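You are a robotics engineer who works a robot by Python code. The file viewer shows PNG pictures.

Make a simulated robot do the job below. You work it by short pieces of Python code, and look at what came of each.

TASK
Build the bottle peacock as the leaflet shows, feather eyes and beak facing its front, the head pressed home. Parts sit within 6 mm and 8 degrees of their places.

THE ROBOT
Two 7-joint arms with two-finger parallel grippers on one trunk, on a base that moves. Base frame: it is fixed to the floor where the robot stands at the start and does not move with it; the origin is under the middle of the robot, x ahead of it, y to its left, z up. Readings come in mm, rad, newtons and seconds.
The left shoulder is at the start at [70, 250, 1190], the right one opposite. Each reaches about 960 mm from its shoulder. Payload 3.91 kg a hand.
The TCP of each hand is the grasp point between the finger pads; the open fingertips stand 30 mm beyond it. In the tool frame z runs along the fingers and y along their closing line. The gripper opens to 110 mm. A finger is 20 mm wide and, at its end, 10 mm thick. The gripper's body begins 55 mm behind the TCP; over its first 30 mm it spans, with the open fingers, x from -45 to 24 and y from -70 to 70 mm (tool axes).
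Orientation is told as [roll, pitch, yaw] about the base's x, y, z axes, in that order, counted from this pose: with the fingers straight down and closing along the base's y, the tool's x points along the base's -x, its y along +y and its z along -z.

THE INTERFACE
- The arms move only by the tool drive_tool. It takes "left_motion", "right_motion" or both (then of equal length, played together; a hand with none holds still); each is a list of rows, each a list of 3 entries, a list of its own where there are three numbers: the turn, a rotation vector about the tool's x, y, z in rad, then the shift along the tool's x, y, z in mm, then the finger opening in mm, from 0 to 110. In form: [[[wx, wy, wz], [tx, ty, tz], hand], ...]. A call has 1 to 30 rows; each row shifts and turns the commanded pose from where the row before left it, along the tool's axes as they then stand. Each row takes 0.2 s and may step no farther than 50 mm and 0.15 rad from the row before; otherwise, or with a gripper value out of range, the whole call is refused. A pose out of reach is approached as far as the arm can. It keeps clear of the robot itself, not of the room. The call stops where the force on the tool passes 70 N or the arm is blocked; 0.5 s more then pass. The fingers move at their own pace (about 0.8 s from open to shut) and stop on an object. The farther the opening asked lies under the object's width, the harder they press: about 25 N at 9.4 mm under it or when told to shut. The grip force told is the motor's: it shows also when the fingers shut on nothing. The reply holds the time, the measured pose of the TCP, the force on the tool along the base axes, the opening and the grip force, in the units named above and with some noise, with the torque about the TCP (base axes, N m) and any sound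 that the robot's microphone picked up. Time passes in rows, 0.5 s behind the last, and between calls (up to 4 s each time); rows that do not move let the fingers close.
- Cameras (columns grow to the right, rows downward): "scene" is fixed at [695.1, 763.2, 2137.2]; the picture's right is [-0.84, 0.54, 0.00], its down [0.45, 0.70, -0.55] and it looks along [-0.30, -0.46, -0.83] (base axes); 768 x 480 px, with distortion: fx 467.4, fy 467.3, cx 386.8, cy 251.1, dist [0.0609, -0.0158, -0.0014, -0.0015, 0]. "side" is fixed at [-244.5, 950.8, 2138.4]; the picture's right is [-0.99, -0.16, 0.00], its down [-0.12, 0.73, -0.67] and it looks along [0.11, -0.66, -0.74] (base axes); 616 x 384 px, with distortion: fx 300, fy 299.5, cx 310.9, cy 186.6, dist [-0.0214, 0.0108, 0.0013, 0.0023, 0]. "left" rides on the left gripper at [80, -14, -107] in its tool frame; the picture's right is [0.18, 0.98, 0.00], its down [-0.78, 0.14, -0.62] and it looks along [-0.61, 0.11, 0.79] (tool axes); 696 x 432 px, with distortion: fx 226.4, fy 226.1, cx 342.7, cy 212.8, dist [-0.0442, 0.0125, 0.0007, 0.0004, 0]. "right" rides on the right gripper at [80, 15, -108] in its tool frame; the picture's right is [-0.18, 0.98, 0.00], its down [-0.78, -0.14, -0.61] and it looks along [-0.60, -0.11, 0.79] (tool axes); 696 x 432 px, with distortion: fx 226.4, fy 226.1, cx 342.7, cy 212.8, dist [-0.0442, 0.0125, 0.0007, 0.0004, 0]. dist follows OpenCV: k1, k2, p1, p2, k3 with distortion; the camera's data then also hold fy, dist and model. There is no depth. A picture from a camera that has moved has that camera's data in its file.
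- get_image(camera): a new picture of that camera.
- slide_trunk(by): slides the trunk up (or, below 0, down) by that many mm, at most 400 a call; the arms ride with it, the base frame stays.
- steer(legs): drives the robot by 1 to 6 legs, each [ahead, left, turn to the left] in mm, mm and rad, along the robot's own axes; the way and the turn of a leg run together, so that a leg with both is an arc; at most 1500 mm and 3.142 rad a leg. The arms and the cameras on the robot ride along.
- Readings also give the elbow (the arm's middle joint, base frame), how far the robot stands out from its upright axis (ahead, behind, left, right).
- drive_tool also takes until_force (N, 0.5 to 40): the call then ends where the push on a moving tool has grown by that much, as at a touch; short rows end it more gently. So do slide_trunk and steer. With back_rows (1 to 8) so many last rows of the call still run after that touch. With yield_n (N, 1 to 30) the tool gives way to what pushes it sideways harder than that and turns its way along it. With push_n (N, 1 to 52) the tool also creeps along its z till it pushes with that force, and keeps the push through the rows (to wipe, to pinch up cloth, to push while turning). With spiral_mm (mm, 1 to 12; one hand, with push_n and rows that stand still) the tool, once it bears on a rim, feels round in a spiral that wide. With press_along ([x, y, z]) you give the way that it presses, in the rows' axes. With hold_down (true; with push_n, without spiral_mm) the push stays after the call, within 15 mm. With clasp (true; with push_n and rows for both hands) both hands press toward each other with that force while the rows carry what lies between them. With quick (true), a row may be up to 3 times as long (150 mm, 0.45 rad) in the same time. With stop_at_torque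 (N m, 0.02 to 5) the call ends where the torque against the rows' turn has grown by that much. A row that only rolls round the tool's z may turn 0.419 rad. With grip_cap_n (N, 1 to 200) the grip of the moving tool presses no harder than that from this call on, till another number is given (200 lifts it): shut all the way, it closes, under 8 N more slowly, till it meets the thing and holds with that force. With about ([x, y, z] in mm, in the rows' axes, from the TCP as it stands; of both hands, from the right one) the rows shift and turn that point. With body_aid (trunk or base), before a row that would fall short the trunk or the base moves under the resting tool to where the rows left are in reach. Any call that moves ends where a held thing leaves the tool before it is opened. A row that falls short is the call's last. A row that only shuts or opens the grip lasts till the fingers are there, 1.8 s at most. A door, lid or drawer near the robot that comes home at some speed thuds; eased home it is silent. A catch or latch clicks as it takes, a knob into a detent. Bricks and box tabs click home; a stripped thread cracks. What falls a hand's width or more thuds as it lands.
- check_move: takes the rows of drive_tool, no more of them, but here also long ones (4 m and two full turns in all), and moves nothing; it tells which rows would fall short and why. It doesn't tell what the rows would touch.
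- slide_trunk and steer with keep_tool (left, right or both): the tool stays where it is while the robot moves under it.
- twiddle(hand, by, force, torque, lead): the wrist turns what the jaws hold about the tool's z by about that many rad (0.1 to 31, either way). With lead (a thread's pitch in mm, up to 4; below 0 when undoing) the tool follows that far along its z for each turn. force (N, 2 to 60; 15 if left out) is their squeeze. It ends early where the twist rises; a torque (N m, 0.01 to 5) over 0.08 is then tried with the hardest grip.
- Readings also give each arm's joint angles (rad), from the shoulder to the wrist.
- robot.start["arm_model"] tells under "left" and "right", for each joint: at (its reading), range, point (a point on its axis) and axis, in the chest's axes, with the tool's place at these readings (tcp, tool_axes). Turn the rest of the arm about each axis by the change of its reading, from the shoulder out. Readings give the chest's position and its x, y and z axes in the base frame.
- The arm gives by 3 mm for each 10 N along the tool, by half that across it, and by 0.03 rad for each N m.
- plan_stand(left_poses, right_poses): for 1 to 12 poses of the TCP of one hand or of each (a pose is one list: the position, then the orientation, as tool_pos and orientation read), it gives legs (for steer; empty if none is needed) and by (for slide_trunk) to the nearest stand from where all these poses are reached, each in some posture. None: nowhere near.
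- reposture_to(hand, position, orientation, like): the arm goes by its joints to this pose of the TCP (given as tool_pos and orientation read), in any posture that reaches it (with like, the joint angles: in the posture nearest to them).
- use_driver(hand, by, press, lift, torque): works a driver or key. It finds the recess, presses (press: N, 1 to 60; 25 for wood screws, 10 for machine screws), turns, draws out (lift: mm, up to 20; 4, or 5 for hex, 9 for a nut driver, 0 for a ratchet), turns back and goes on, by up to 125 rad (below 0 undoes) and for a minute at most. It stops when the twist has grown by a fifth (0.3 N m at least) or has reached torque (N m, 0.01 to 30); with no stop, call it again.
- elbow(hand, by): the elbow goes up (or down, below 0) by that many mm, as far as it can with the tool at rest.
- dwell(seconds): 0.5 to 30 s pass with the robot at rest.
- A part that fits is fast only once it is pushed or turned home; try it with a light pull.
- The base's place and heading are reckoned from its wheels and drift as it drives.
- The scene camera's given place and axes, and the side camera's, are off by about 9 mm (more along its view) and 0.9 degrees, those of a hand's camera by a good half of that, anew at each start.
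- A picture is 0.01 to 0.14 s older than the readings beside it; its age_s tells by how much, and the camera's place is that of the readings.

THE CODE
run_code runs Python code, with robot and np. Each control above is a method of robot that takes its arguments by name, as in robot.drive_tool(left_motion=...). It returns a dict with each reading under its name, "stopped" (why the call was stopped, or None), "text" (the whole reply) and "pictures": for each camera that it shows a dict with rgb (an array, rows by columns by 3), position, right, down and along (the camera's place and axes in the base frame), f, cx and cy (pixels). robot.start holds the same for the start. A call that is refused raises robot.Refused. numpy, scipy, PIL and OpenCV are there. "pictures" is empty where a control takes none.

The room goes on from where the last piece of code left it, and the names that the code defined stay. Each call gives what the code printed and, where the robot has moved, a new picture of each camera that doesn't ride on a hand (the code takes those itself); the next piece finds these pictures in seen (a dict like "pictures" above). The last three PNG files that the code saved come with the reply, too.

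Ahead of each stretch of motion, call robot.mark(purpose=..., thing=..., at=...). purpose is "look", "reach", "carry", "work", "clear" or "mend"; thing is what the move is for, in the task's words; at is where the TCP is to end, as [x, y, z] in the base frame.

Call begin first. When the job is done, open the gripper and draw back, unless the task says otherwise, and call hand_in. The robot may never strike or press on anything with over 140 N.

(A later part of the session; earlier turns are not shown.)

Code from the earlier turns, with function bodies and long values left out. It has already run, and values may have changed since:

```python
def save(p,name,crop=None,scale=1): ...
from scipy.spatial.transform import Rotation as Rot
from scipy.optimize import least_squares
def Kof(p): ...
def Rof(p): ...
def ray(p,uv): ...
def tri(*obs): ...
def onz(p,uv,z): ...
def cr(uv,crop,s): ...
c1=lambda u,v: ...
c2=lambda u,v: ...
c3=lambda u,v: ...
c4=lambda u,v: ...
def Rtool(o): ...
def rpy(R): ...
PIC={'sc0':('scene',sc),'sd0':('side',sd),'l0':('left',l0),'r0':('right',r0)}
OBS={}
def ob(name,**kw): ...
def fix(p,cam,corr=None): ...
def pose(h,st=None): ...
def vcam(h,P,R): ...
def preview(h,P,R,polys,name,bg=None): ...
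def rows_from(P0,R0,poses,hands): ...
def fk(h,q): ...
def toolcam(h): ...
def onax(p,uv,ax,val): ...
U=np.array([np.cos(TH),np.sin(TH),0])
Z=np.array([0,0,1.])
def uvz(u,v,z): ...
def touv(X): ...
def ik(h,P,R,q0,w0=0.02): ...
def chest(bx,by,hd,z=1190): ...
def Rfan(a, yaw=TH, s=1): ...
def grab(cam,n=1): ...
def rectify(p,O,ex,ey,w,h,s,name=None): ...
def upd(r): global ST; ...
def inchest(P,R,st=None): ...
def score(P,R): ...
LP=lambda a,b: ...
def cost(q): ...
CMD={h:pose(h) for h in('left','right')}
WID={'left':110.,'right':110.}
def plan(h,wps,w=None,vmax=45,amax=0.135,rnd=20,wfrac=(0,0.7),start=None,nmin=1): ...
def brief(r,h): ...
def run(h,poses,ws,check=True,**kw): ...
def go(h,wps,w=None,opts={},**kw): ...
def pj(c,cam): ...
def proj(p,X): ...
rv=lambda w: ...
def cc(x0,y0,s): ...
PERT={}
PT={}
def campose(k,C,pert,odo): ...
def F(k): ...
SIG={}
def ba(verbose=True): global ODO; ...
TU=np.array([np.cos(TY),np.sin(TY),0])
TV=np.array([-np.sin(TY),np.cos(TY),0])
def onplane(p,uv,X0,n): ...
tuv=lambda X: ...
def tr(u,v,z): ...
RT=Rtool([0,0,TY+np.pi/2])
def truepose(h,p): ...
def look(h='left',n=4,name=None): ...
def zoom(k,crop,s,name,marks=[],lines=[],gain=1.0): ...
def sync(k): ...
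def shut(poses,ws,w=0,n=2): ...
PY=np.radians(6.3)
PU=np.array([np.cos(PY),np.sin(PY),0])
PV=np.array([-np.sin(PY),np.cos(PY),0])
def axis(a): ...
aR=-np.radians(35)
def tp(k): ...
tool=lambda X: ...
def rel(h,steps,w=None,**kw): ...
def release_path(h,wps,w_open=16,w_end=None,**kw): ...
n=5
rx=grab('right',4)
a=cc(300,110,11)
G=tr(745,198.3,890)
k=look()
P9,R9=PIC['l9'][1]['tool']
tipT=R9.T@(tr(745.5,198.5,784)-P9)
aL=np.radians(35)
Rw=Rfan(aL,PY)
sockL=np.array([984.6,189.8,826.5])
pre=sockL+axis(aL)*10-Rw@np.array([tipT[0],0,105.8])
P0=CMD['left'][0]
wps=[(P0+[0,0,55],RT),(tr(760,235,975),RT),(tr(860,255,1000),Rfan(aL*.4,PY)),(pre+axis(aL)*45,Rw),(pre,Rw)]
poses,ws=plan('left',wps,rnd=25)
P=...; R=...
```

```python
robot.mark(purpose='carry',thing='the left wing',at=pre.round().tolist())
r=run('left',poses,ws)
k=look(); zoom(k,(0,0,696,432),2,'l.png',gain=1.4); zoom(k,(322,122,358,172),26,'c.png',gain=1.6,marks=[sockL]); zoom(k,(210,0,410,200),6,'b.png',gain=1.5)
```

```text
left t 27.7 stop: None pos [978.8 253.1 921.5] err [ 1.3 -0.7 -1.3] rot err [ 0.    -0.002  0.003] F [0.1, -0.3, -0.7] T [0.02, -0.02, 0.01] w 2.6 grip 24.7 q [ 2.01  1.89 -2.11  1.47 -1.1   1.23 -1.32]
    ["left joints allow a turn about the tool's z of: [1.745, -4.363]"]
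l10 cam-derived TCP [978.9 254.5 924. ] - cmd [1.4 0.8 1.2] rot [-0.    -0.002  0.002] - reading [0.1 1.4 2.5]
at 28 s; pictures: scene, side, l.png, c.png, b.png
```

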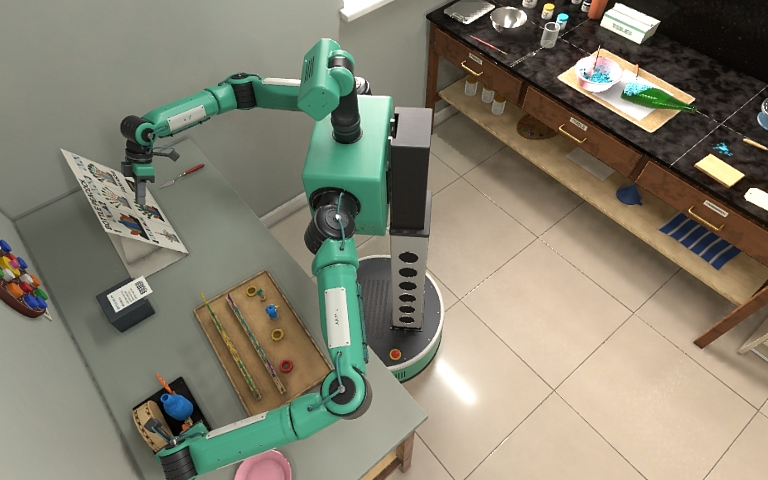

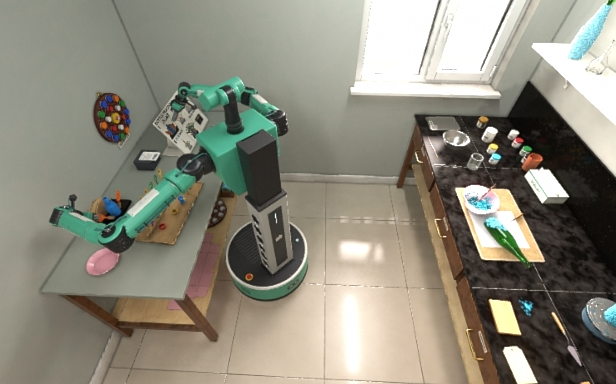

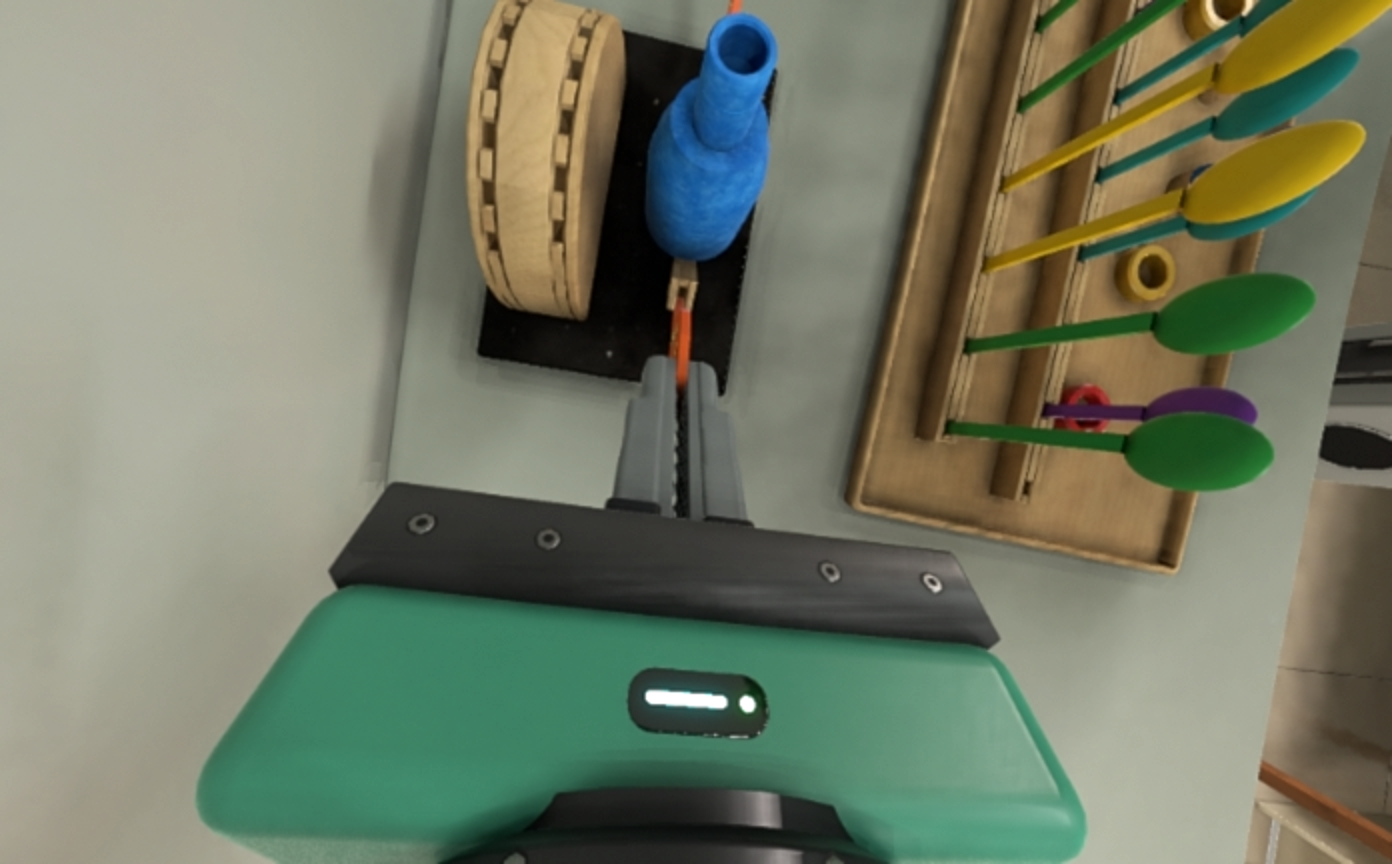

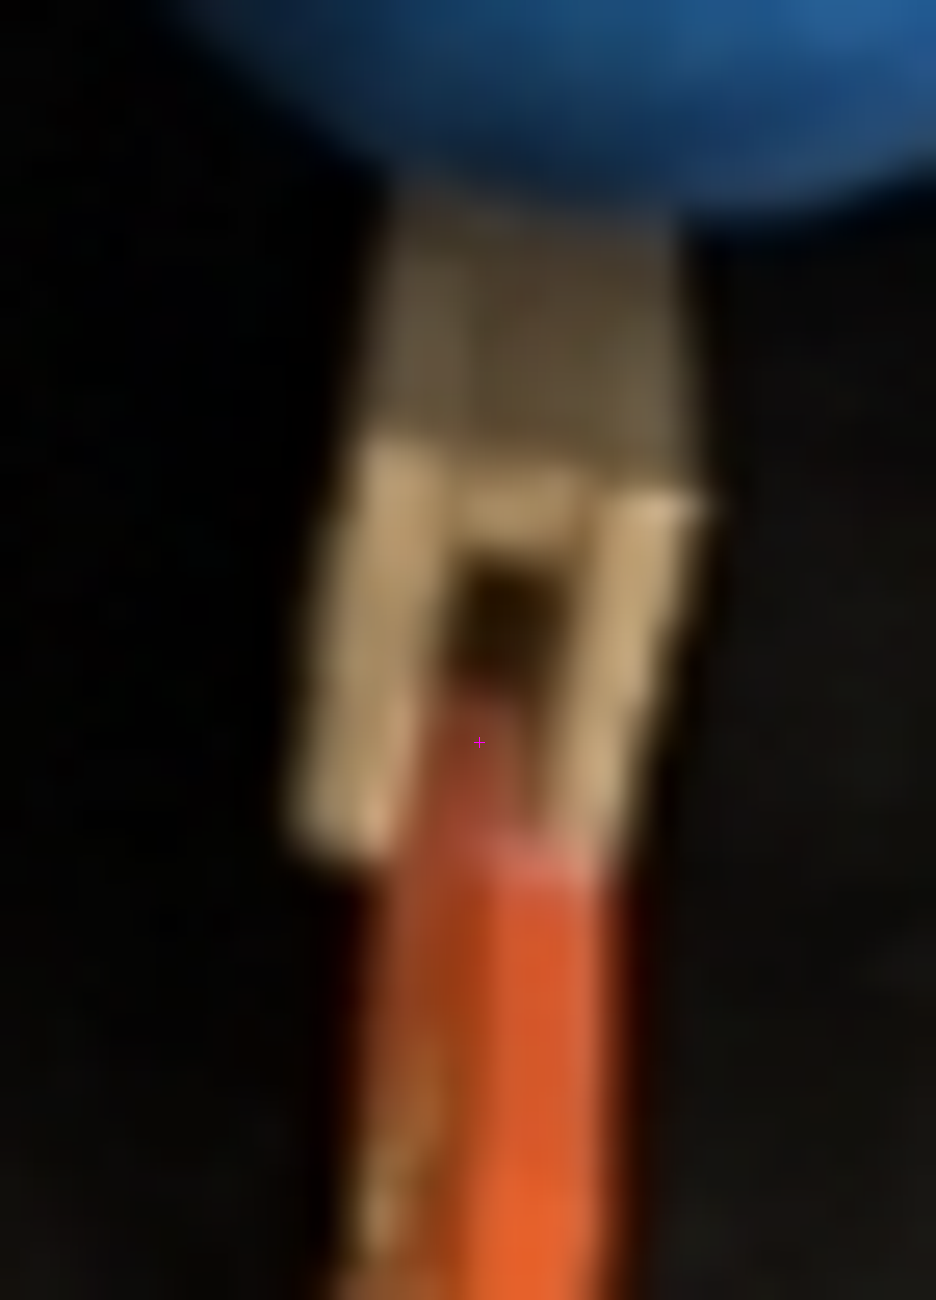

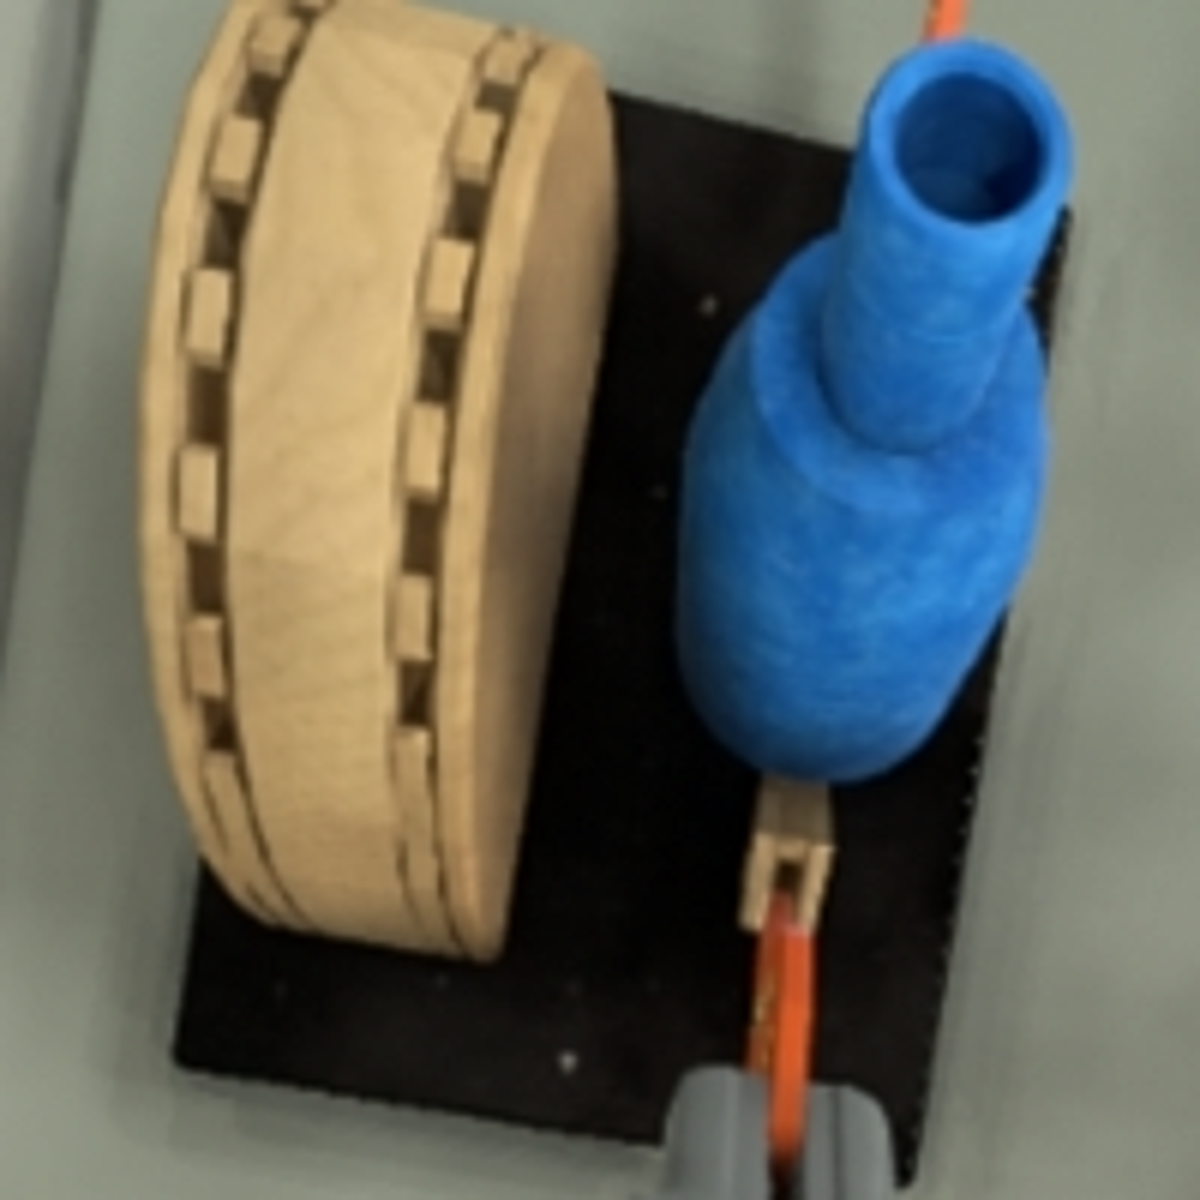

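```python
b=cc(210,0,6); c=cc(322,122,26)
ob('sockL',l10=c(492,666)); ob('btop',l10=b(968,142)); ob('dot4',l10=b(709,303)); ob('dot2',l10=b(568,1061)); ob('bBLt',l10=b(172,1060)); ob('bFLt',l10=b(910,1195)) if False else None
for n,uv in dict(B6=(220,725),B5=(207,578),B4=(208,405),B3=(224,233),B2=(260,95),F5=(414,693),F4=(422,536),F3=(438,367),F2=(465,209),F1=(497,93)).items(): ob(n,l10=b(*uv))
a1=cc(450,10,8); ob('F3',l1=a1(966,868)); ob('B4',l1=a1(1016,966))
ob('t3',l10=c4(851,503)); ob('t2',l10=c4(1175,570)); ob('gold1',l10=c4(1150,270))
s=ba(('sock','F','B','b','dot')); print({k:v.round(3) for k,v in PERT.items() if np.abs(v).max()>1e-3})
P5,R5=tp('l10'); tool=lambda X:(R5.T@(X-P5)).round(2)
print('sock in tool',tool(PT['sockL']),'axis in tool',R5.T@axis(aL))
print('sock corners',[tool(onplane(F('l10'),c(*uv),PT['sockL'],axis(aL))) for uv in[(355,435),(712,495),(610,885),(287,840),(455,550),(577,565)]])
for z in(104,106): print(z,[tool(onplane(F('l10'),c(*uv),P5+R5[:,2]*z,R5[:,2])) for uv in[(428,680),(522,692)]])
```

```text
cost 87.72195252777644 n 255 
left [ 0.011  0.01  -0.006  1.752 -2.291 -8.017] +- [0.002 0.001 0.001 0.188 0.481 0.605] 
right [0.002 0.001 0.01  6.299 0.665 1.156] odo [ 1.353 -2.357  0.002]
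btop [990.3 136.1 928.9] sd [0.4 0.6 0.7] 
bFLt [944.9 231.1 798.7] sd [0.6 0.8 1. ] 
bFRt [965.2  34.5 799.3] sd [0.5 0.7 0.9] {'sc0': [0.7, -0.3], 'l1': [0.7, -0.4], 'r2': [0.5, 0.4], 'l3': [-0.2, -0.2], 'l5': [0.1, -1.0], 'r5': [0.5, 0.3]}
bBRt [1106.8   50.   799.2] sd [0.7 0.9 0.9] {'sc0': [-0.0, -0.6], 'l1': [1.0, 0.2], 'r2': [-0.1, -0.2], 'l3': [0.1, 0.3], 'l5': [0.0, -0.3], 'r5': [-0.1, 0.0]}
bBLt [1086.6  245.3  799.2] sd [1.3 0.8 3.5] 
bFRb [965.4  34.9 781.7] sd [0.5 0.7 0.9] 
bFLb [944.8 230.5 783.1] sd [0.6 0.7 1. ] 
sockR [996.   84.4 827.8] sd [0.5 0.8 0.9] 
sockL [984.7 188.5 827.9] sd [0.6 0.7 1.1] 
dot1 [969.3  54.3 800.7] sd [0.5 0.7 0.9] 
dot2 [1015.6  225.6  800.5] sd [0.6 0.7 1.2] 
dot3 [962.5 227.8 800.9] sd [0.8 1.1 1.5] 
dot4 [1027.8   77.5  800.9] sd [0.5 0.6 0.8] 
F0 [1052.6   95.4  870.7] sd [0.6 0.9 0.8] 
F1 [1050.8  112.4  881.8] sd [0.5 0.7 0.7] 
F2 [1048.8  132.2  887.4] sd [0.5 0.7 0.7] 
F3 [1046.9  152.4  886.8] sd [0.6 0.7 0.9] 
F4 [1044.5  171.8  882. ] sd [0.6 0.7 0.9] 
B0 [1081.5   91.8  862.9] sd [0.7 0.9 0.8] 
B1 [1079.7  106.9  876.9] sd [0.7 0.9 0.8] 
B2 [1077.8  125.1  885. ] sd [0.5 0.7 0.7] 
B3 [1075.9  145.4  888.4] sd [0.6 0.7 0.8] 
B4 [1073.9  164.9  884.8] sd [0.6 0.7 0.9] 
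beak [625.7  -1.5 827.9] sd [0.7 0.8 1. ] 
bBRb [1106.8   49.2  781.9] sd [0.9 1.1 1.2] 
{'l0': array([ 0.001,  0.   , -0.   ,  0.056,  0.104, -0.466]), 'r0': array([-0.   , -0.   ,  0.   ,  0.015, -0.143,  0.111]), 'l1': array([ 0.001, -0.001, -0.   ,  0.536,  0.045,  0.088]), 'r1': array([ 0.001, -0.   ,  0.   ,  0.332,  0.338,  0.091]), 'r2': array([ 0.   ,  0.   , -0.001, -0.212,  0.108,  0.043]), 'l3': array([ 0.   , -0.001,  0.002, -0.149, -0.093,  0.459]), 'r5': array([ 0.001, -0.   ,  0.001, -0.025,  0.131,  0.231]), 'l5': array([-0.001,  0.   ,  0.   , -0.339, -0.757, -0.428]), 'l8': array([-0.001, -0.001, -0.   ,  0.109, -0.31 ,  0.014]), 'l10': array([ 0.001,  0.   , -0.   , -0.041,  0.653, -0.278])}
sock in tool [ -0.02   1.94 116.96] axis in tool [-0.    -0.003 -1.   ]
sock corners [array([  8.45,  -5.32, 116.98]), array([  8.73,   8.96, 116.94]), array([ -8.11,   8.19, 116.95]), array([ -8.68,  -5.19, 116.99]), array([  4.62,  -0.62, 116.97]), array([  4.93,   4.26, 116.95])]
104 [array([  4.11,  -1.46, 104.  ]), array([  4.31,   2.14, 104.  ])]
106 [array([  3.34,  -1.35, 106.  ]), array([  3.54,   2.29, 106.  ])]
at 28 s; pictures: none, as the robot has not moved
```

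```python
r=rel('left',[(.3,.9,4.5),(.1,.3,4)])
k=look(); zoom(k,(322,122,358,172),26,'c.png',gain=1.6)
```

```text
left t 28.6 stop: None pos [980.3 248.1 914.8] err [ 3.4 -0.4 -1.3] rot err [-0.    -0.001  0.002] F [0.1, -0.4, 0.2] T [-0.03, -0.03, 0.01] w 2.6 grip 25.0 q [ 2.    1.88 -2.14  1.47 -1.09  1.2  -1.32]
    ["left joints allow a turn about the tool's z of: [1.745, -4.363]"]
l11 cam-derived TCP [978.8 248.4 913.9] - cmd [ 1.9 -0.1 -2.2] rot [-0.001 -0.002  0.002] - reading [-1.5  0.3 -0.9]
at 29 s; pictures: scene, side, c.png
```

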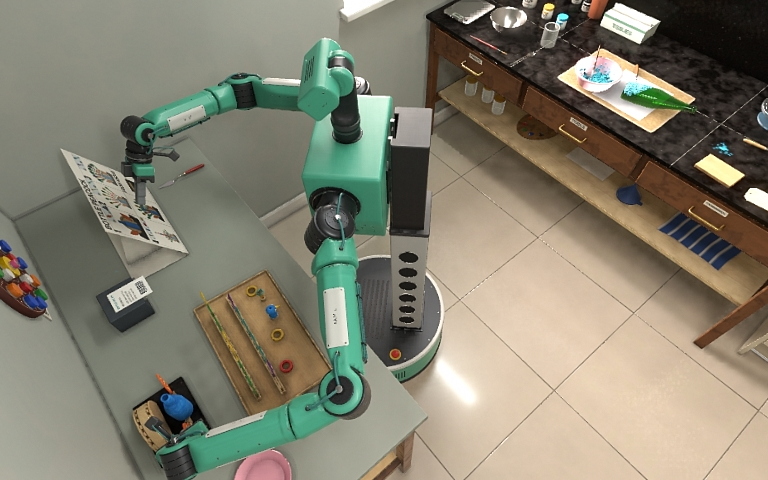

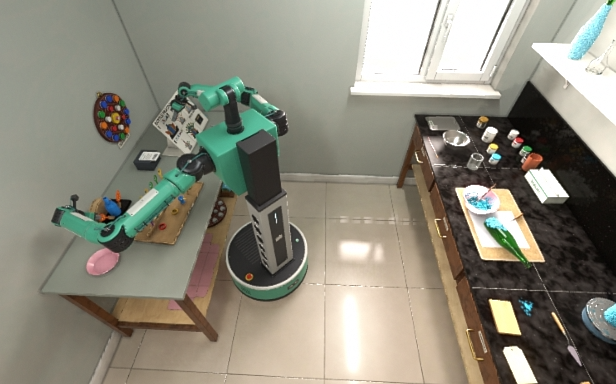

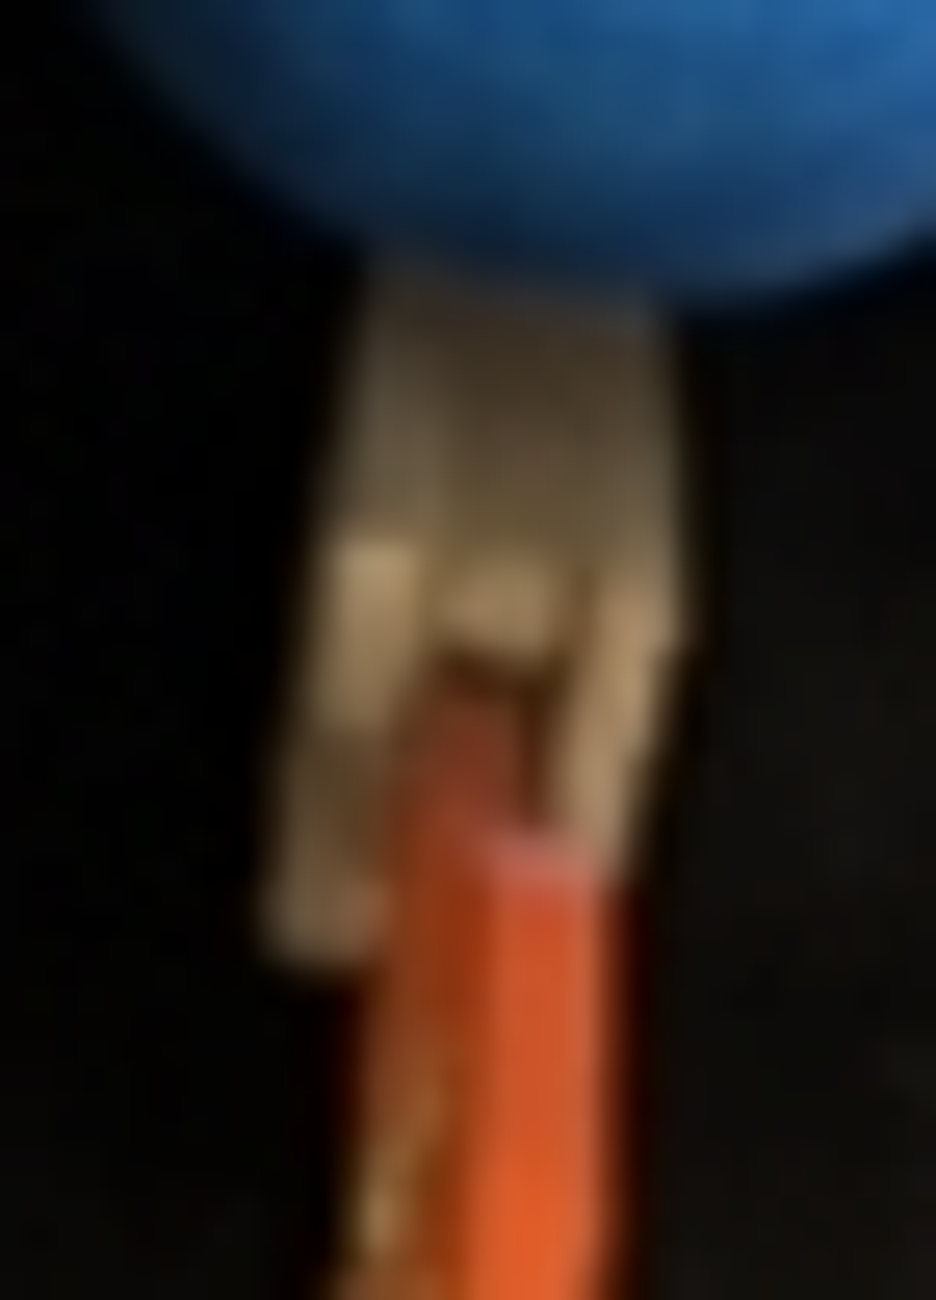

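```python
Pstart=CMD['left'][0].copy(); Rc=CMD['left'][1].copy()
r=rel('left',[(-.5,.5,1.5),(0,0,2),(0,0,2),(0,0,4),(0,0,4),(0,0,4),(0,0,3)]+[(0,0,2)]*7,until_force=4)
k=look(); print('went',Rc.T@(PIC[k][1]['tool'][0]-Pstart),Rc.T@(pose('left')[0]-Pstart))
zoom(k,(312,122,368,192),16,'c.png',gain=1.6)
```

```text
left t 31.3 stop: stopped in row 11 (left hand): the force on the tool changed by as much as was asked; the commanded pose now lies on the row's line, as far along as the tool got pos [980.8 233.6 894.5] err [2.3 4.4 7. ] rot err [-0.003 -0.003  0.001] F [0.7, 0.5, 2.1] T [-0.05, -0.01, -0.04] w 2.6 grip 24.9 q [ 1.99  1.85 -2.2   1.48 -1.06  1.12 -1.34]
    ["left joints allow a turn about the tool's z of: [1.745, -4.363]", "stopped in row 11 (left hand): the force on the tool changed by as much as was asked; the commanded pose now lies on the row's line, as far along as the tool got"]
l12 cam-derived TCP [980.7 234.9 895.5] - cmd [-0.1  1.3  1. ] rot [0.002 0.001 0.001] - reading [-0.1  1.3  1. ]
went [-0.372 -2.25  24.835] [ 0.11  -2.229 26.388]
at 31 s; pictures: scene, side, c.png
```

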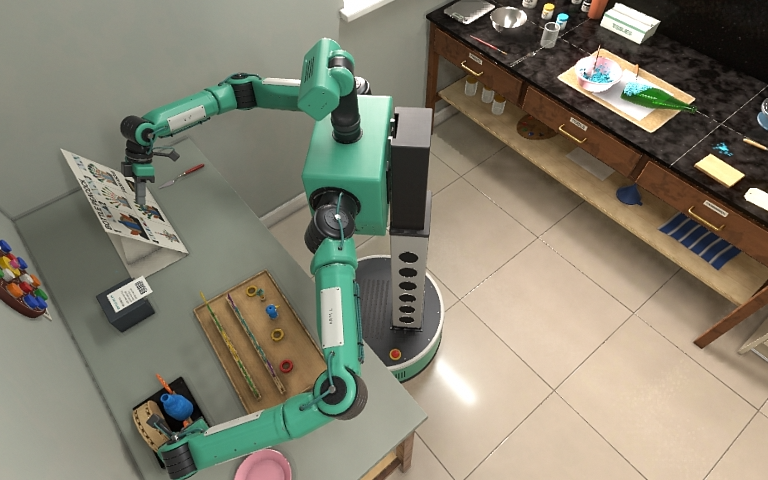

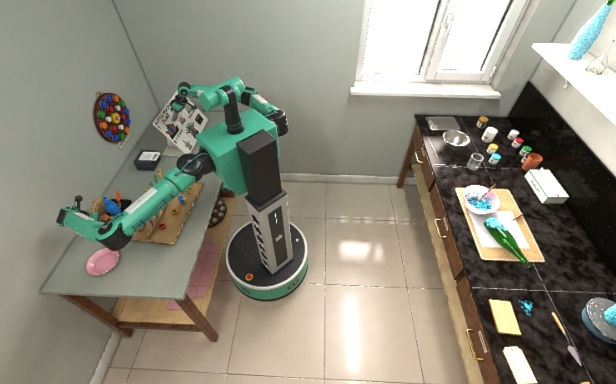

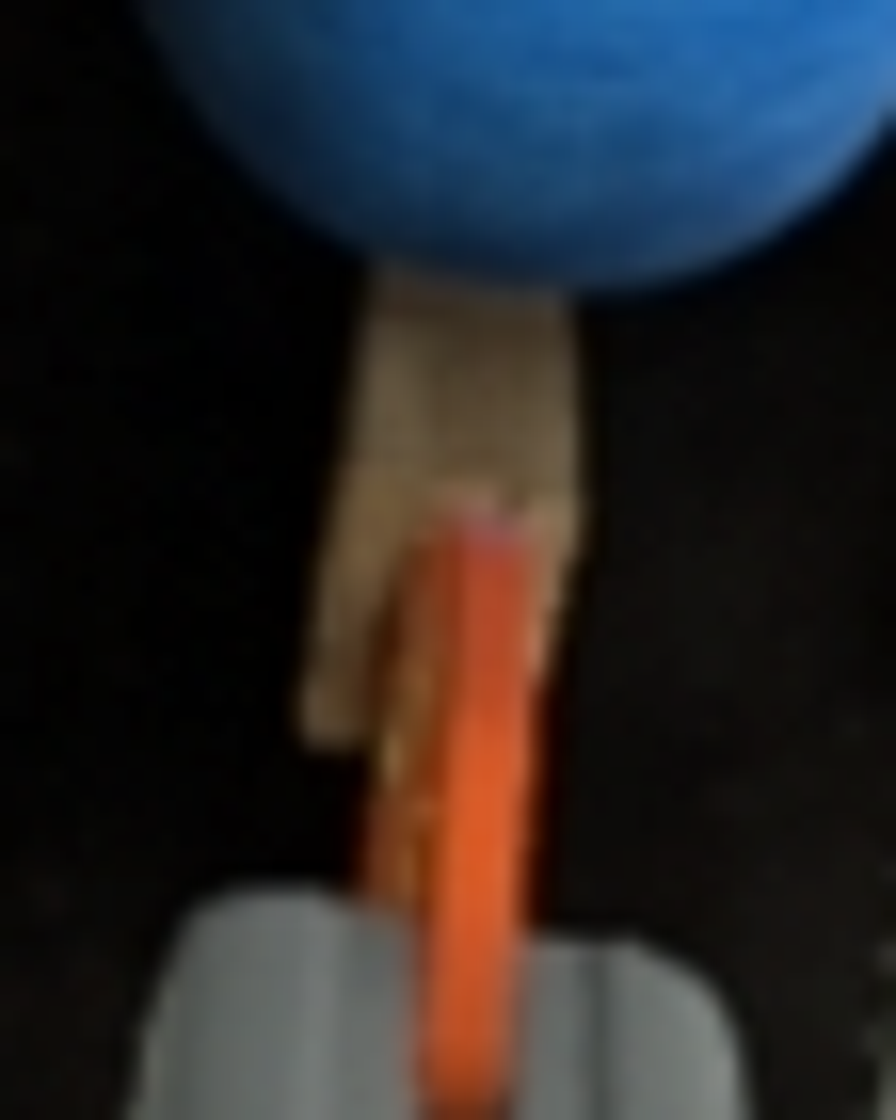

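```python
for k in SIG: SIG[k]=0.9
s=ba(False)
puv=lambda X:np.array([X@PU,X@PV,X[2]]).round(1)
def slot(n,x):
    uF,uB,v0,z0,Rr,dl,yaw=x; i=int(n[1]); ang=dl*(i-3) if n[0]=='B' else dl*(i-2.5)
    u_=np.array([np.cos(yaw),np.sin(yaw),0]);v_=np.array([-np.sin(yaw),np.cos(yaw),0]); O=PU*uB+PV*v0
    return O+u_*((uF-uB) if n[0]=='F' else 0)+v_*Rr*np.sin(ang)+Z*(z0+Rr*np.cos(ang)),ang
SL=[n for n in OBS if len(n)==2 and n[0] in 'FB']; FP={k:F(k) for k in PIC}
def resA(x): return np.concatenate([proj(FP[k],slot(n,x)[0])-uv for n in SL for k,uv in OBS[n].items()])
sA_=least_squares(resA,[1057,1085,26,817,70,.297,PY],loss='soft_l1',f_scale=.5); ARCH=sA_.x
print(ARCH,np.degrees(ARCH[5:]),np.abs(sA_.fun).max(),sA_.fun.std(),np.sqrt(np.diag(np.linalg.inv(sA_.jac.T@sA_.jac)))*.4)
print({n:puv(PT[n]) for n in['btop','sockL','sockR','bFLt','bFRt','bBRt','bBLt']})
Pc=(pose('left')[0]+PIC['l12'][1]['tool'][0])/2; CMD['left']=(Pc,Rc)
for n in ['B0','B1','B2','B3','B4','B5','B6','F0','F5']:
    X,ang=slot(n,ARCH); L=139 if n[0]=='B' else 95; out=[]
    for d in (-20,50):
        q,e,er,pts=ik('left',*inchest(X+axis(ang)*(L+d),Rfan(ang,PY)),np.array([1.7,1.4,-1.8,1.3,-1.5,1.6,-.8])); out.append((round(e,1),q.round(2).tolist()))
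    print(n,puv(X),round(np.degrees(ang),1),out)
```

```text
cost 82.7697673526978 n 255 
left [ 0.012  0.01  -0.006  1.742 -2.507 -7.408] +- [0.002 0.001 0.001 0.196 0.501 0.662] 
right [0.002 0.001 0.01  6.304 0.436 1.746] odo [ 1.243 -2.474  0.002]
[1057.077 1085.134   26.223  816.654   70.644    0.289    0.105] [16.538  6.016] 0.9509187037943434 0.2719800533061813 [0.124 0.132 0.108 1.106 1.016 0.004 0.003]
{'btop': array([999.3,  26.7, 928.1]), 'sockL': array([999.4,  79.3, 827. ]), 'sockR': array([999.2, -25.5, 827.1]), 'bFLt': array([964.4, 125.9, 798. ]), 'bFRt': array([963. , -71.7, 798.6]), 'bBRt': array([1105.6,  -71.9,  798.4]), 'bBLt': array([1106.8,  124.6,  798.4])}
B0 [1084.9  -27.6  862.4] -49.6 [(np.float64(0.0), [1.58, 0.71, -2.05, 0.87, -1.79, 1.9, -0.69]), (np.float64(0.0), [1.64, 0.58, -2.1, 0.74, -1.72, 1.96, -0.74])]
B1 [1084.9  -12.3  875.9] -33.1 [(np.float64(0.0), [1.69, 0.95, -1.95, 1.12, -1.74, 1.81, -0.67]), (np.float64(0.0), [1.77, 0.87, -1.94, 1.05, -1.71, 1.9, -0.69])]
B2 [1085.     6.1  884.4] -16.5 [(np.float64(0.0), [1.74, 1.18, -1.85, 1.25, -1.67, 1.69, -0.74]), (np.float64(0.0), [1.84, 1.13, -1.82, 1.22, -1.66, 1.82, -0.74])]
B3 [1085.1   26.2  887.3] 0.0 [(np.float64(0.0), [1.74, 1.38, -1.77, 1.31, -1.53, 1.55, -0.87]), (np.float64(0.0), [1.85, 1.36, -1.71, 1.29, -1.55, 1.71, -0.87])]
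B4 [1085.2   46.3  884.4] 16.5 [(np.float64(0.0), [1.73, 1.53, -1.76, 1.27, -1.3, 1.4, -1.08]), (np.float64(0.0), [1.83, 1.55, -1.67, 1.25, -1.36, 1.58, -1.08])]
B5 [1085.3   64.8  875.9] 33.1 [(np.float64(0.0), [1.72, 1.62, -1.87, 1.15, -0.95, 1.29, -1.39]), (np.float64(0.0), [1.82, 1.66, -1.77, 1.1, -1.05, 1.48, -1.37])]
B6 [1085.4   80.   862.4] 49.6 [(np.float64(0.0), [1.61, 1.6, -2.03, 0.94, -0.41, 1.3, -1.79]), (np.float64(0.0), [1.77, 1.64, -2.03, 0.83, -0.54, 1.48, -1.76])]
F0 [1056.8  -20.3  869.7] -41.3 [(np.float64(0.0), [1.62, 0.94, -2.0, 1.18, -1.78, 1.83, -0.57]), (np.float64(0.0), [1.68, 0.85, -1.99, 1.13, -1.74, 1.92, -0.58])]
F5 [1057.3   73.   869.7] 41.3 [(np.float64(0.0), [1.75, 1.67, -2.06, 1.22, -0.72, 1.14, -1.54]), (np.float64(0.0), [1.89, 1.75, -1.99, 1.18, -0.86, 1.34, -1.48])]
at 31 s; pictures: none, as the robot has not moved
```

```python
PY=np.radians(6.15); PU=np.array([np.cos(PY),np.sin(PY),0]);PV=np.array([-np.sin(PY),np.cos(PY),0])
x0=ARCH.copy(); O_=np.array([np.cos(np.radians(6.3)),np.sin(np.radians(6.3)),0])*ARCH[1]+np.array([-np.sin(np.radians(6.3)),np.cos(np.radians(6.3)),0])*ARCH[2]
def resB(x): return resA([x[0],x[1],x[2],x[3],x[4],np.radians(16.67),PY])
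sB=least_squares(resB,[1057,1085,29,817,70],loss='soft_l1',f_scale=.5); ARCH=np.array(list(sB.x)+[np.radians(16.67),PY]); print(ARCH,sB.fun.std())
pv=lambda u,v,z:u*PU+v*PV+z*Z
from scipy.spatial import cKDTree
def feather_pts(root,ax,side,L,wb=14.5):
    t=np.arange(0,L+1,3.); pts=[root+ax*x for x in t]
    for x in np.arange(-21,22,4.):
        w=wb*np.sqrt(max(0,1-(x/21)**2)); pts+=[root+ax*(L-21+x)+side*y for y in np.linspace(-w,w,5)]
    return np.array(pts)
OBST={}
for i in range(7): OBST['rB%d'%i]=feather_pts(tr(811,-141.3+52.1*i,784),(Z-TU*.085),TV,161)
for i in range(1,7): OBST['rF%d'%i]=feather_pts(tr(746,-167+52.1*i,784),(Z-TU*.06),TV,117)
bt=PT['btop']; th=np.linspace(0,2*np.pi,24,endpoint=False); circ=np.stack([np.cos(th),np.sin(th),0*th],1)
OBST['bottle']=np.vstack([bt*[1,1,0]+circ*r_+Z*z for z,r_ in[(z,28) for z in range(800,880,8)]+[(885,24),(892,19)]+[(z,11.5) for z in range(896,931,4)]])
OBST['arch']=np.array([pv(u,ARCH[2]+71*np.sin(a_),817+71*np.cos(a_)) for u in np.arange(1049,1095,5) for a_ in np.linspace(-1.6,1.6,40)])
OBST['wR']=feather_pts(PT['sockR'],axis(aR),np.cross(PU,axis(aR)),77,17); OBST['wL']=feather_pts(PT['sockL'],axis(aL),np.cross(PU,axis(aL)),77,17)
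OBST['racks']=np.array([tr(u,v,804) for u in(738,745,752,803,810,817) for v in np.arange(-176,208,5)])
OBST['box']=np.array([uvz(u,v,z) for u in np.arange(900,1065,8) for v in np.arange(-430,-325,8) for z in(860,)])
def hand_pts(w):
    g=lambda xs,ys,zs:np.array([[x,y,z] for x in xs for y in ys for z in zs])
    P=[g(np.linspace(-45,24,12),np.linspace(-56,56,18),[-53,-75,-100]),g([60,80,100],[-35,-14,10],[-90,-110,-130])]
    for s_ in(-1,1): P+=[g([-10,0,10],[s_*w/2,s_*(w/2+10)],np.arange(30,5,-5)),g([-10,0,10],[s_*w/2,s_*(w/2+16)],np.arange(8,-55,-6))]
    return np.vstack(P)
def clearance(poses,ws,held=None,skip=(),start=None,show=True):
    out={}; pp=[start or CMD['left']]+list(poses); ws=[ws[0]]+list(ws)
    trees={n:cKDTree(o) for n,o in OBST.items() if n not in skip}
    for i in range(len(pp)-1):
        for t in(.25,.5,.75,1):
            P=pp[i][0]*(1-t)+pp[i+1][0]*t; R=pp[i][1]@rv(Rot.from_matrix(pp[i][1].T@pp[i+1][1]).as_rotvec()*t)
            for nm,pts in(('hand',hand_pts(ws[i+1])),('held',held)):
                if pts is None: continue
                W=P+pts@R.T
                for n,T in trees.items():
                    d=T.query(W)[0].min(); out[nm,n]=min(out.get((nm,n),(999,0)),(round(float(d),1),i))
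                out[nm,'wall']=min(out.get((nm,'wall'),(999,0)),(round(float(1164-(W@U).max()),1),i))
    res={k:v for k,v in out.items() if v[0]<22}
    if show: print('clear',res)
    return res
def let_go(thing,w=16,back=50):
    P,R=CMD['left']; robot.mark(purpose='clear',thing=thing,at=(P-R[:,2]*back).round().tolist())
    poses,ws=release_path('left',[(P-R[:,2]*back,R)],w_open=w,vmax=30); return run('left',poses,ws)
def pick_plan(G,via,w=42,up=70):
    poses,ws=plan('left',via+[(G+Z*up,RT),(G,RT)],w=w,rnd=25,wfrac=(0,.5)); return poses,ws
r=let_go('the left wing',back=45)
G=tr(809.5,171.5,923)
poses,ws=pick_plan(G,[(tr(900,215,1000),Rfan(.25,PY))]); clearance(poses,ws,skip=['rB6'])
for P,R in poses: print(tuv(P))
```

```text
[1056.993 1085.082   29.115  817.273   70.071    0.291    0.107] 0.2769066519204527
left t 32.8 stop: None pos [978.1 261.5 931.7] err [ 0.2  1.6 -0.2] rot err [-0.003  0.    -0.   ] F [-0.8, 1.2, -0.1] T [-0.01, -0.04, 0.05] w 16.2 grip 0.1 q [ 1.97  1.9  -2.06  1.46 -1.09  1.25 -1.33]
    ["left joints allow a turn about the tool's z of: [1.745, -4.363]"]
clear {}
[978.  210.7 940.8]
[951.6 212.2 960.8]
[922.2 213.8 983.1]
[891.1 210.1 998.3]
[856.  193.8 996.6]
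[821.5 177.3 992.8]
[809.6 171.5 965.9]
[809.5 171.5 935.5]
[809.5 171.5 923. ]
at 33 s; pictures: scene, side
```

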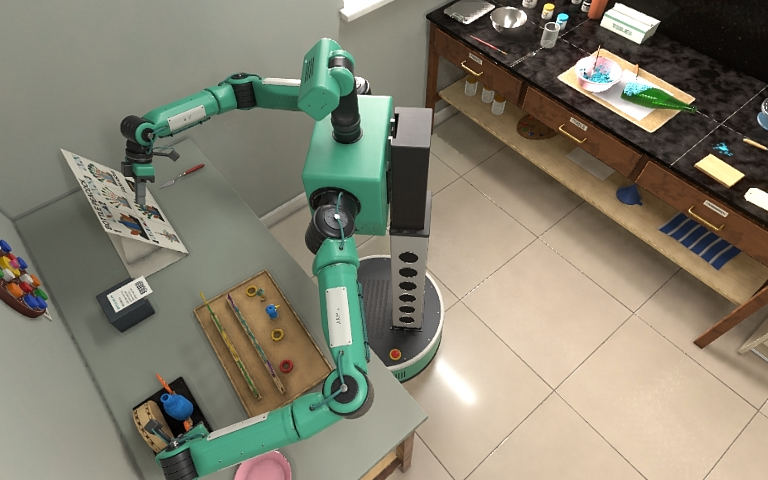

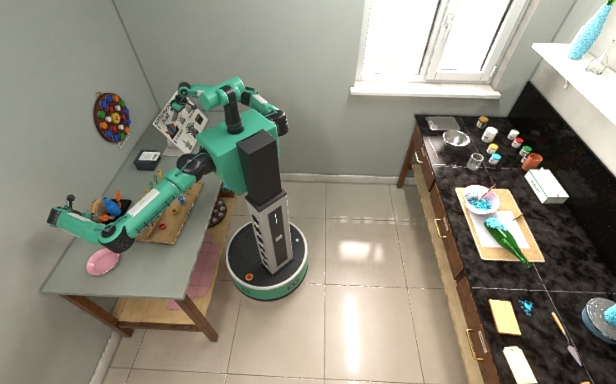

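```python
poses,ws=pick_plan(G,[(tr(900,215,1005),Rfan(.25,PY))],up=88); clearance(poses,ws,skip=['rB6'])
robot.mark(purpose='reach',thing='a long green feather',at=G.round().tolist())
r=run('left',*shut(poses,ws,n=3))
k=look(); zoom(k,(0,0,696,432),2,'l.png',gain=1.4); zoom(k,(300,100,380,200),11,'a.png',gain=1.6,marks=[tr(811,171.5,804)])
```

```text
clear {}
left t 35.8 stop: None pos [798.8 213.2 920.8] err [-1.   1.  -2.2] rot err [-0.003 -0.004 -0.   ] F [1.4, -0.8, 0.8] T [-0.02, -0.21, 0.04] w 5.1 grip 24.8 q [ 1.71  2.06 -1.9   2.21 -1.75  1.44 -0.68]
    ["left joints allow a turn about the tool's z of: [2.269, -3.665]"]
l13 cam-derived TCP [798.9 213.2 920.4] - cmd [-0.9  0.9 -2.6] rot [-0.004 -0.005 -0.001] - reading [ 0.1 -0.  -0.4]
at 36 s; pictures: scene, side, l.png, a.png
```

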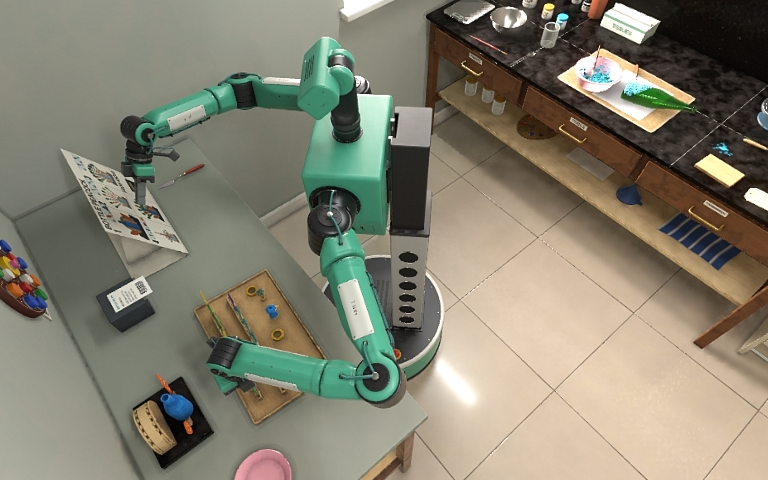

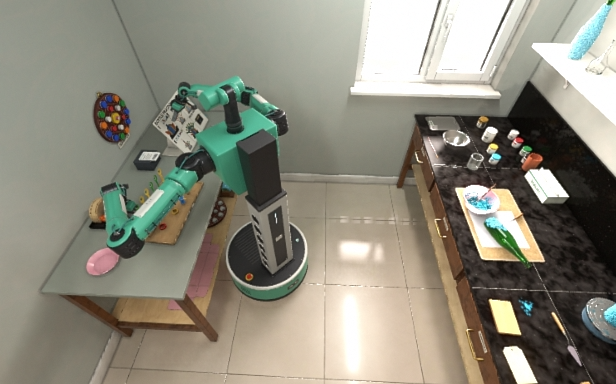

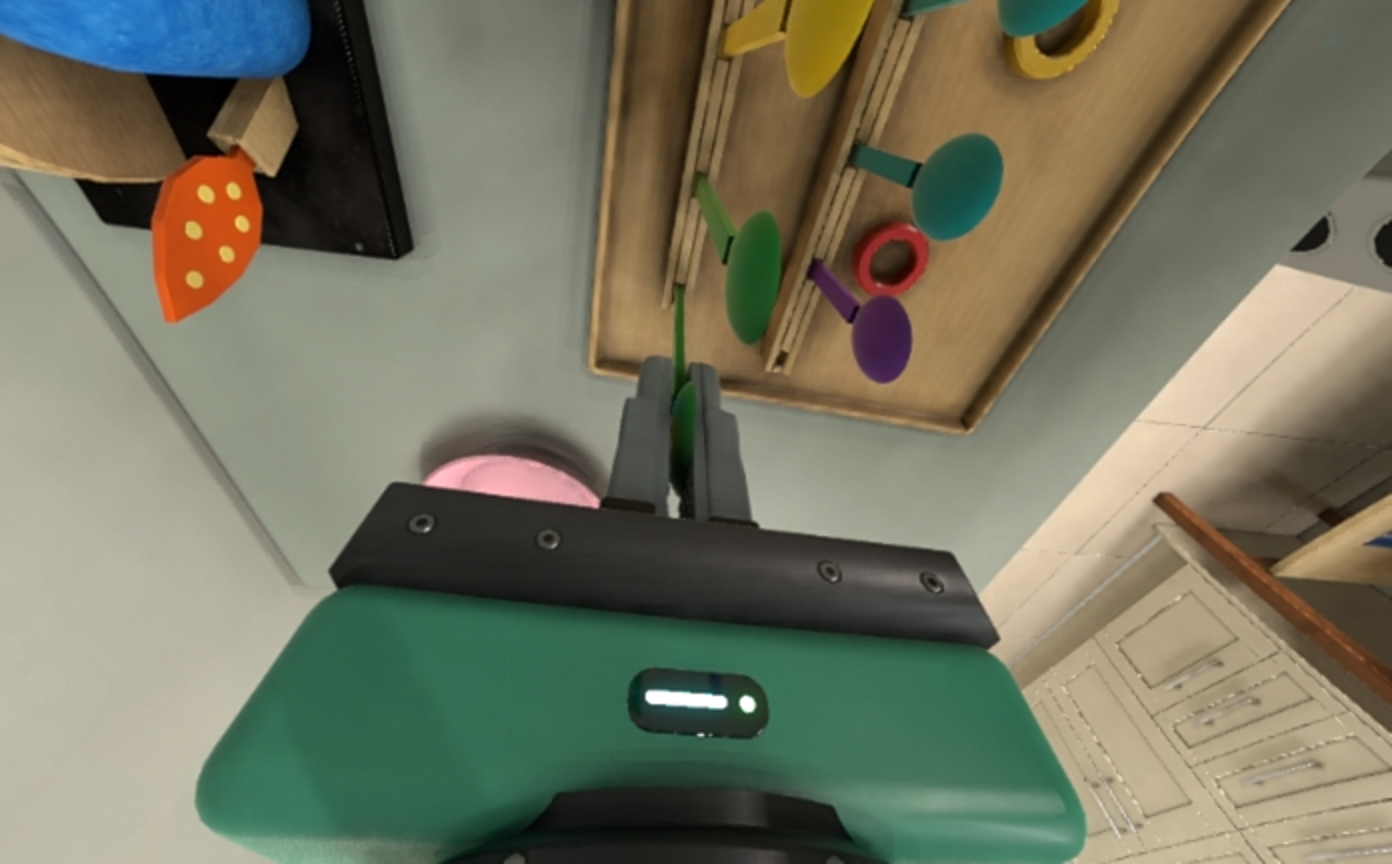

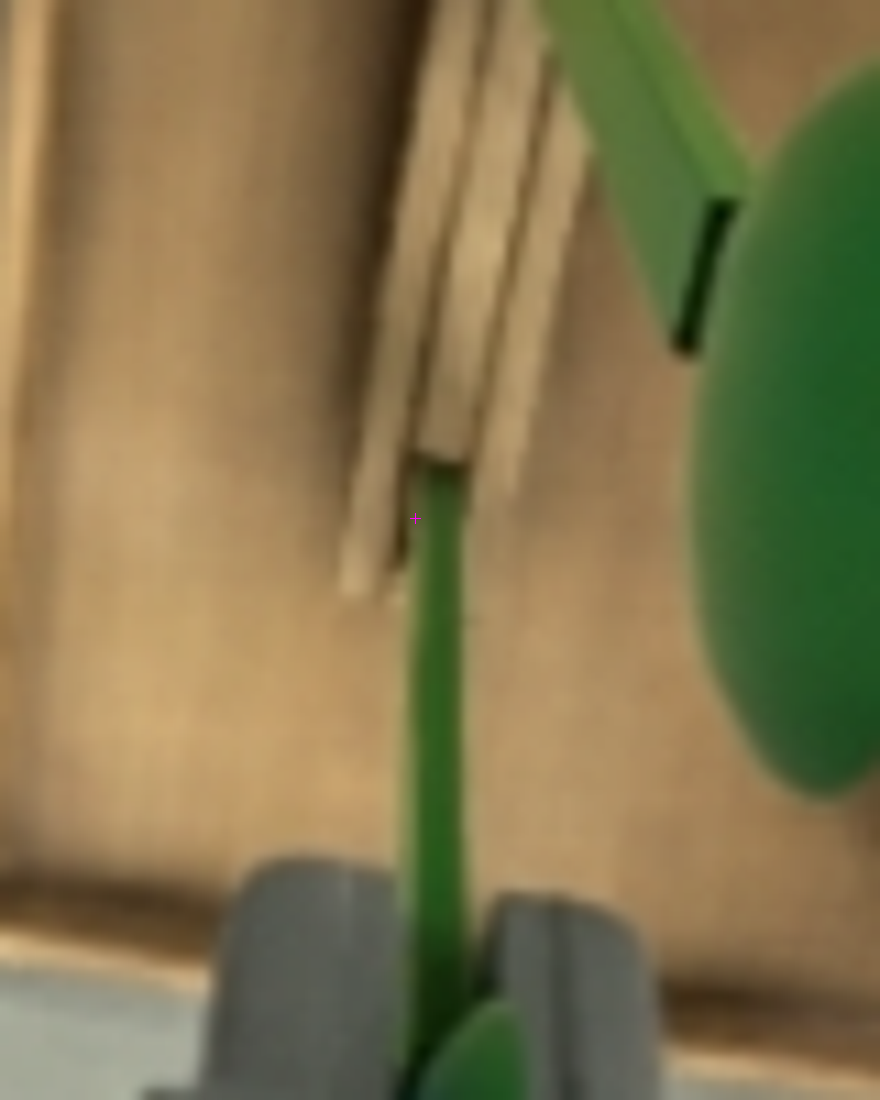

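```python
def carry_plan(n,L,tip=(0,0),gap=10,lift=50,via=None,rad=42):
    X,ang=slot(n,ARCH); Rw=Rfan(ang,PY); off=np.array([tip[0],tip[1],L])
    at=lambda T,R:(T-R@off,R)
    P0=CMD['left'][0]; T0=P0+RT@off
    T2=X+axis(ang)*rad
    mid=T2-PU*85; mid[2]=max(mid[2],952 if abs(ang)<.7 else 925)
    m0=(T0+mid)/2; m0[2]=mid[2]-35
    wps=[(P0+Z*lift,RT)]+(via if via is not None else [at(m0,Rfan(ang*.4,PY)),at(mid,Rfan(ang*.85,PY))])+[at(T2,Rw),at(X+axis(ang)*gap,Rw)]
    return plan('left',wps,rnd=22)
def held_f(L,Lf): return feather_pts(np.array([0,0,L*1.]),-Z,np.array([1.,0,0]),Lf)
LEN=136.6
poses,ws=carry_plan('B6',LEN,gap=12); OBST.pop('rB6'); clearance(poses,ws,held_f(LEN,160))
for P,R in poses: print(puv(P),puv(P+R[:,2]*LEN))
```

```text
clear {('held', 'arch'): (11.3, 11), ('held', 'racks'): (2.6, 0)}
[817.9 125.3 939.5] [817.9 125.3 802.9]
[822.8 127.6 972.6] [822.8 125.  836. ]
[852.4 141.1 990.2] [852.1 123.1 854.8]
[ 884.2  155.6 1006. ] [883.9 121.2 873.8]
[ 915.2  169.6 1018.4] [915.2 119.4 891.4]
[ 943.9  182.4 1021.2] [943.9 116.9 901.3]
[ 972.5  195.1 1023.5] [972.5 115.3 912.5]
[1002.   206.8 1022.9] [1002.   114.9  921.8]
[1036.8  212.6 1004.7] [1036.8  114.8  909.4]
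[1071.9  217.4  984.3] [1071.9  114.5  894.4]
[1084.8  206.4  966.2] [1084.8  101.8  878.3]
[1085.1  196.7  957.8] [1085.1   92.   870. ]
at 36 s; pictures: none, as the robot has not moved
```

```python
def slot_outline(n,x=None,hw=5,ht=2.6):
    X,ang=slot(n,ARCH if x is None else x); sd_=np.cross(PU,axis(ang))
    return [X+sd_*a_*hw+PU*b_*ht for a_,b_ in[(1,1),(1,-1),(-1,-1),(-1,1),(1,1)]]
robot.mark(purpose='carry',thing='a long green feather',at=poses[-1][0].round().tolist())
r=run('left',poses,ws)
k=look(); zoom(k,(0,0,696,432),2,'l.png',gain=1.3); zoom(k,(320,105,364,160),22,'c.png',gain=1.5); zoom(k,(290,10,410,190),7,'b.png',gain=1.4,lines=[slot_outline(n) for n in['B6','B5','B4','B3','F5','F4','F3','F2']])
```

```text
left t 39.4 stop: None pos [1056.6  311.5  956.9] err [-1.2 -0.3 -0.9] rot err [ 0.003 -0.001  0.   ] F [-0.2, 0.3, 0.4] T [-0.01, 0.05, 0.01] w 5.1 grip 25.6 q [ 2.09  1.66 -2.36  0.91 -0.55  1.4  -1.74]
    ["left joints allow a turn about the tool's z of: [1.222, -4.712]"]
l14 cam-derived TCP [1056.2  313.2  956.4] - cmd [-1.6  1.4 -1.4] rot [ 0.005 -0.001 -0.001] - reading [-0.4  1.7 -0.5]
at 39 s; pictures: scene, side, l.png, c.png, b.png
```

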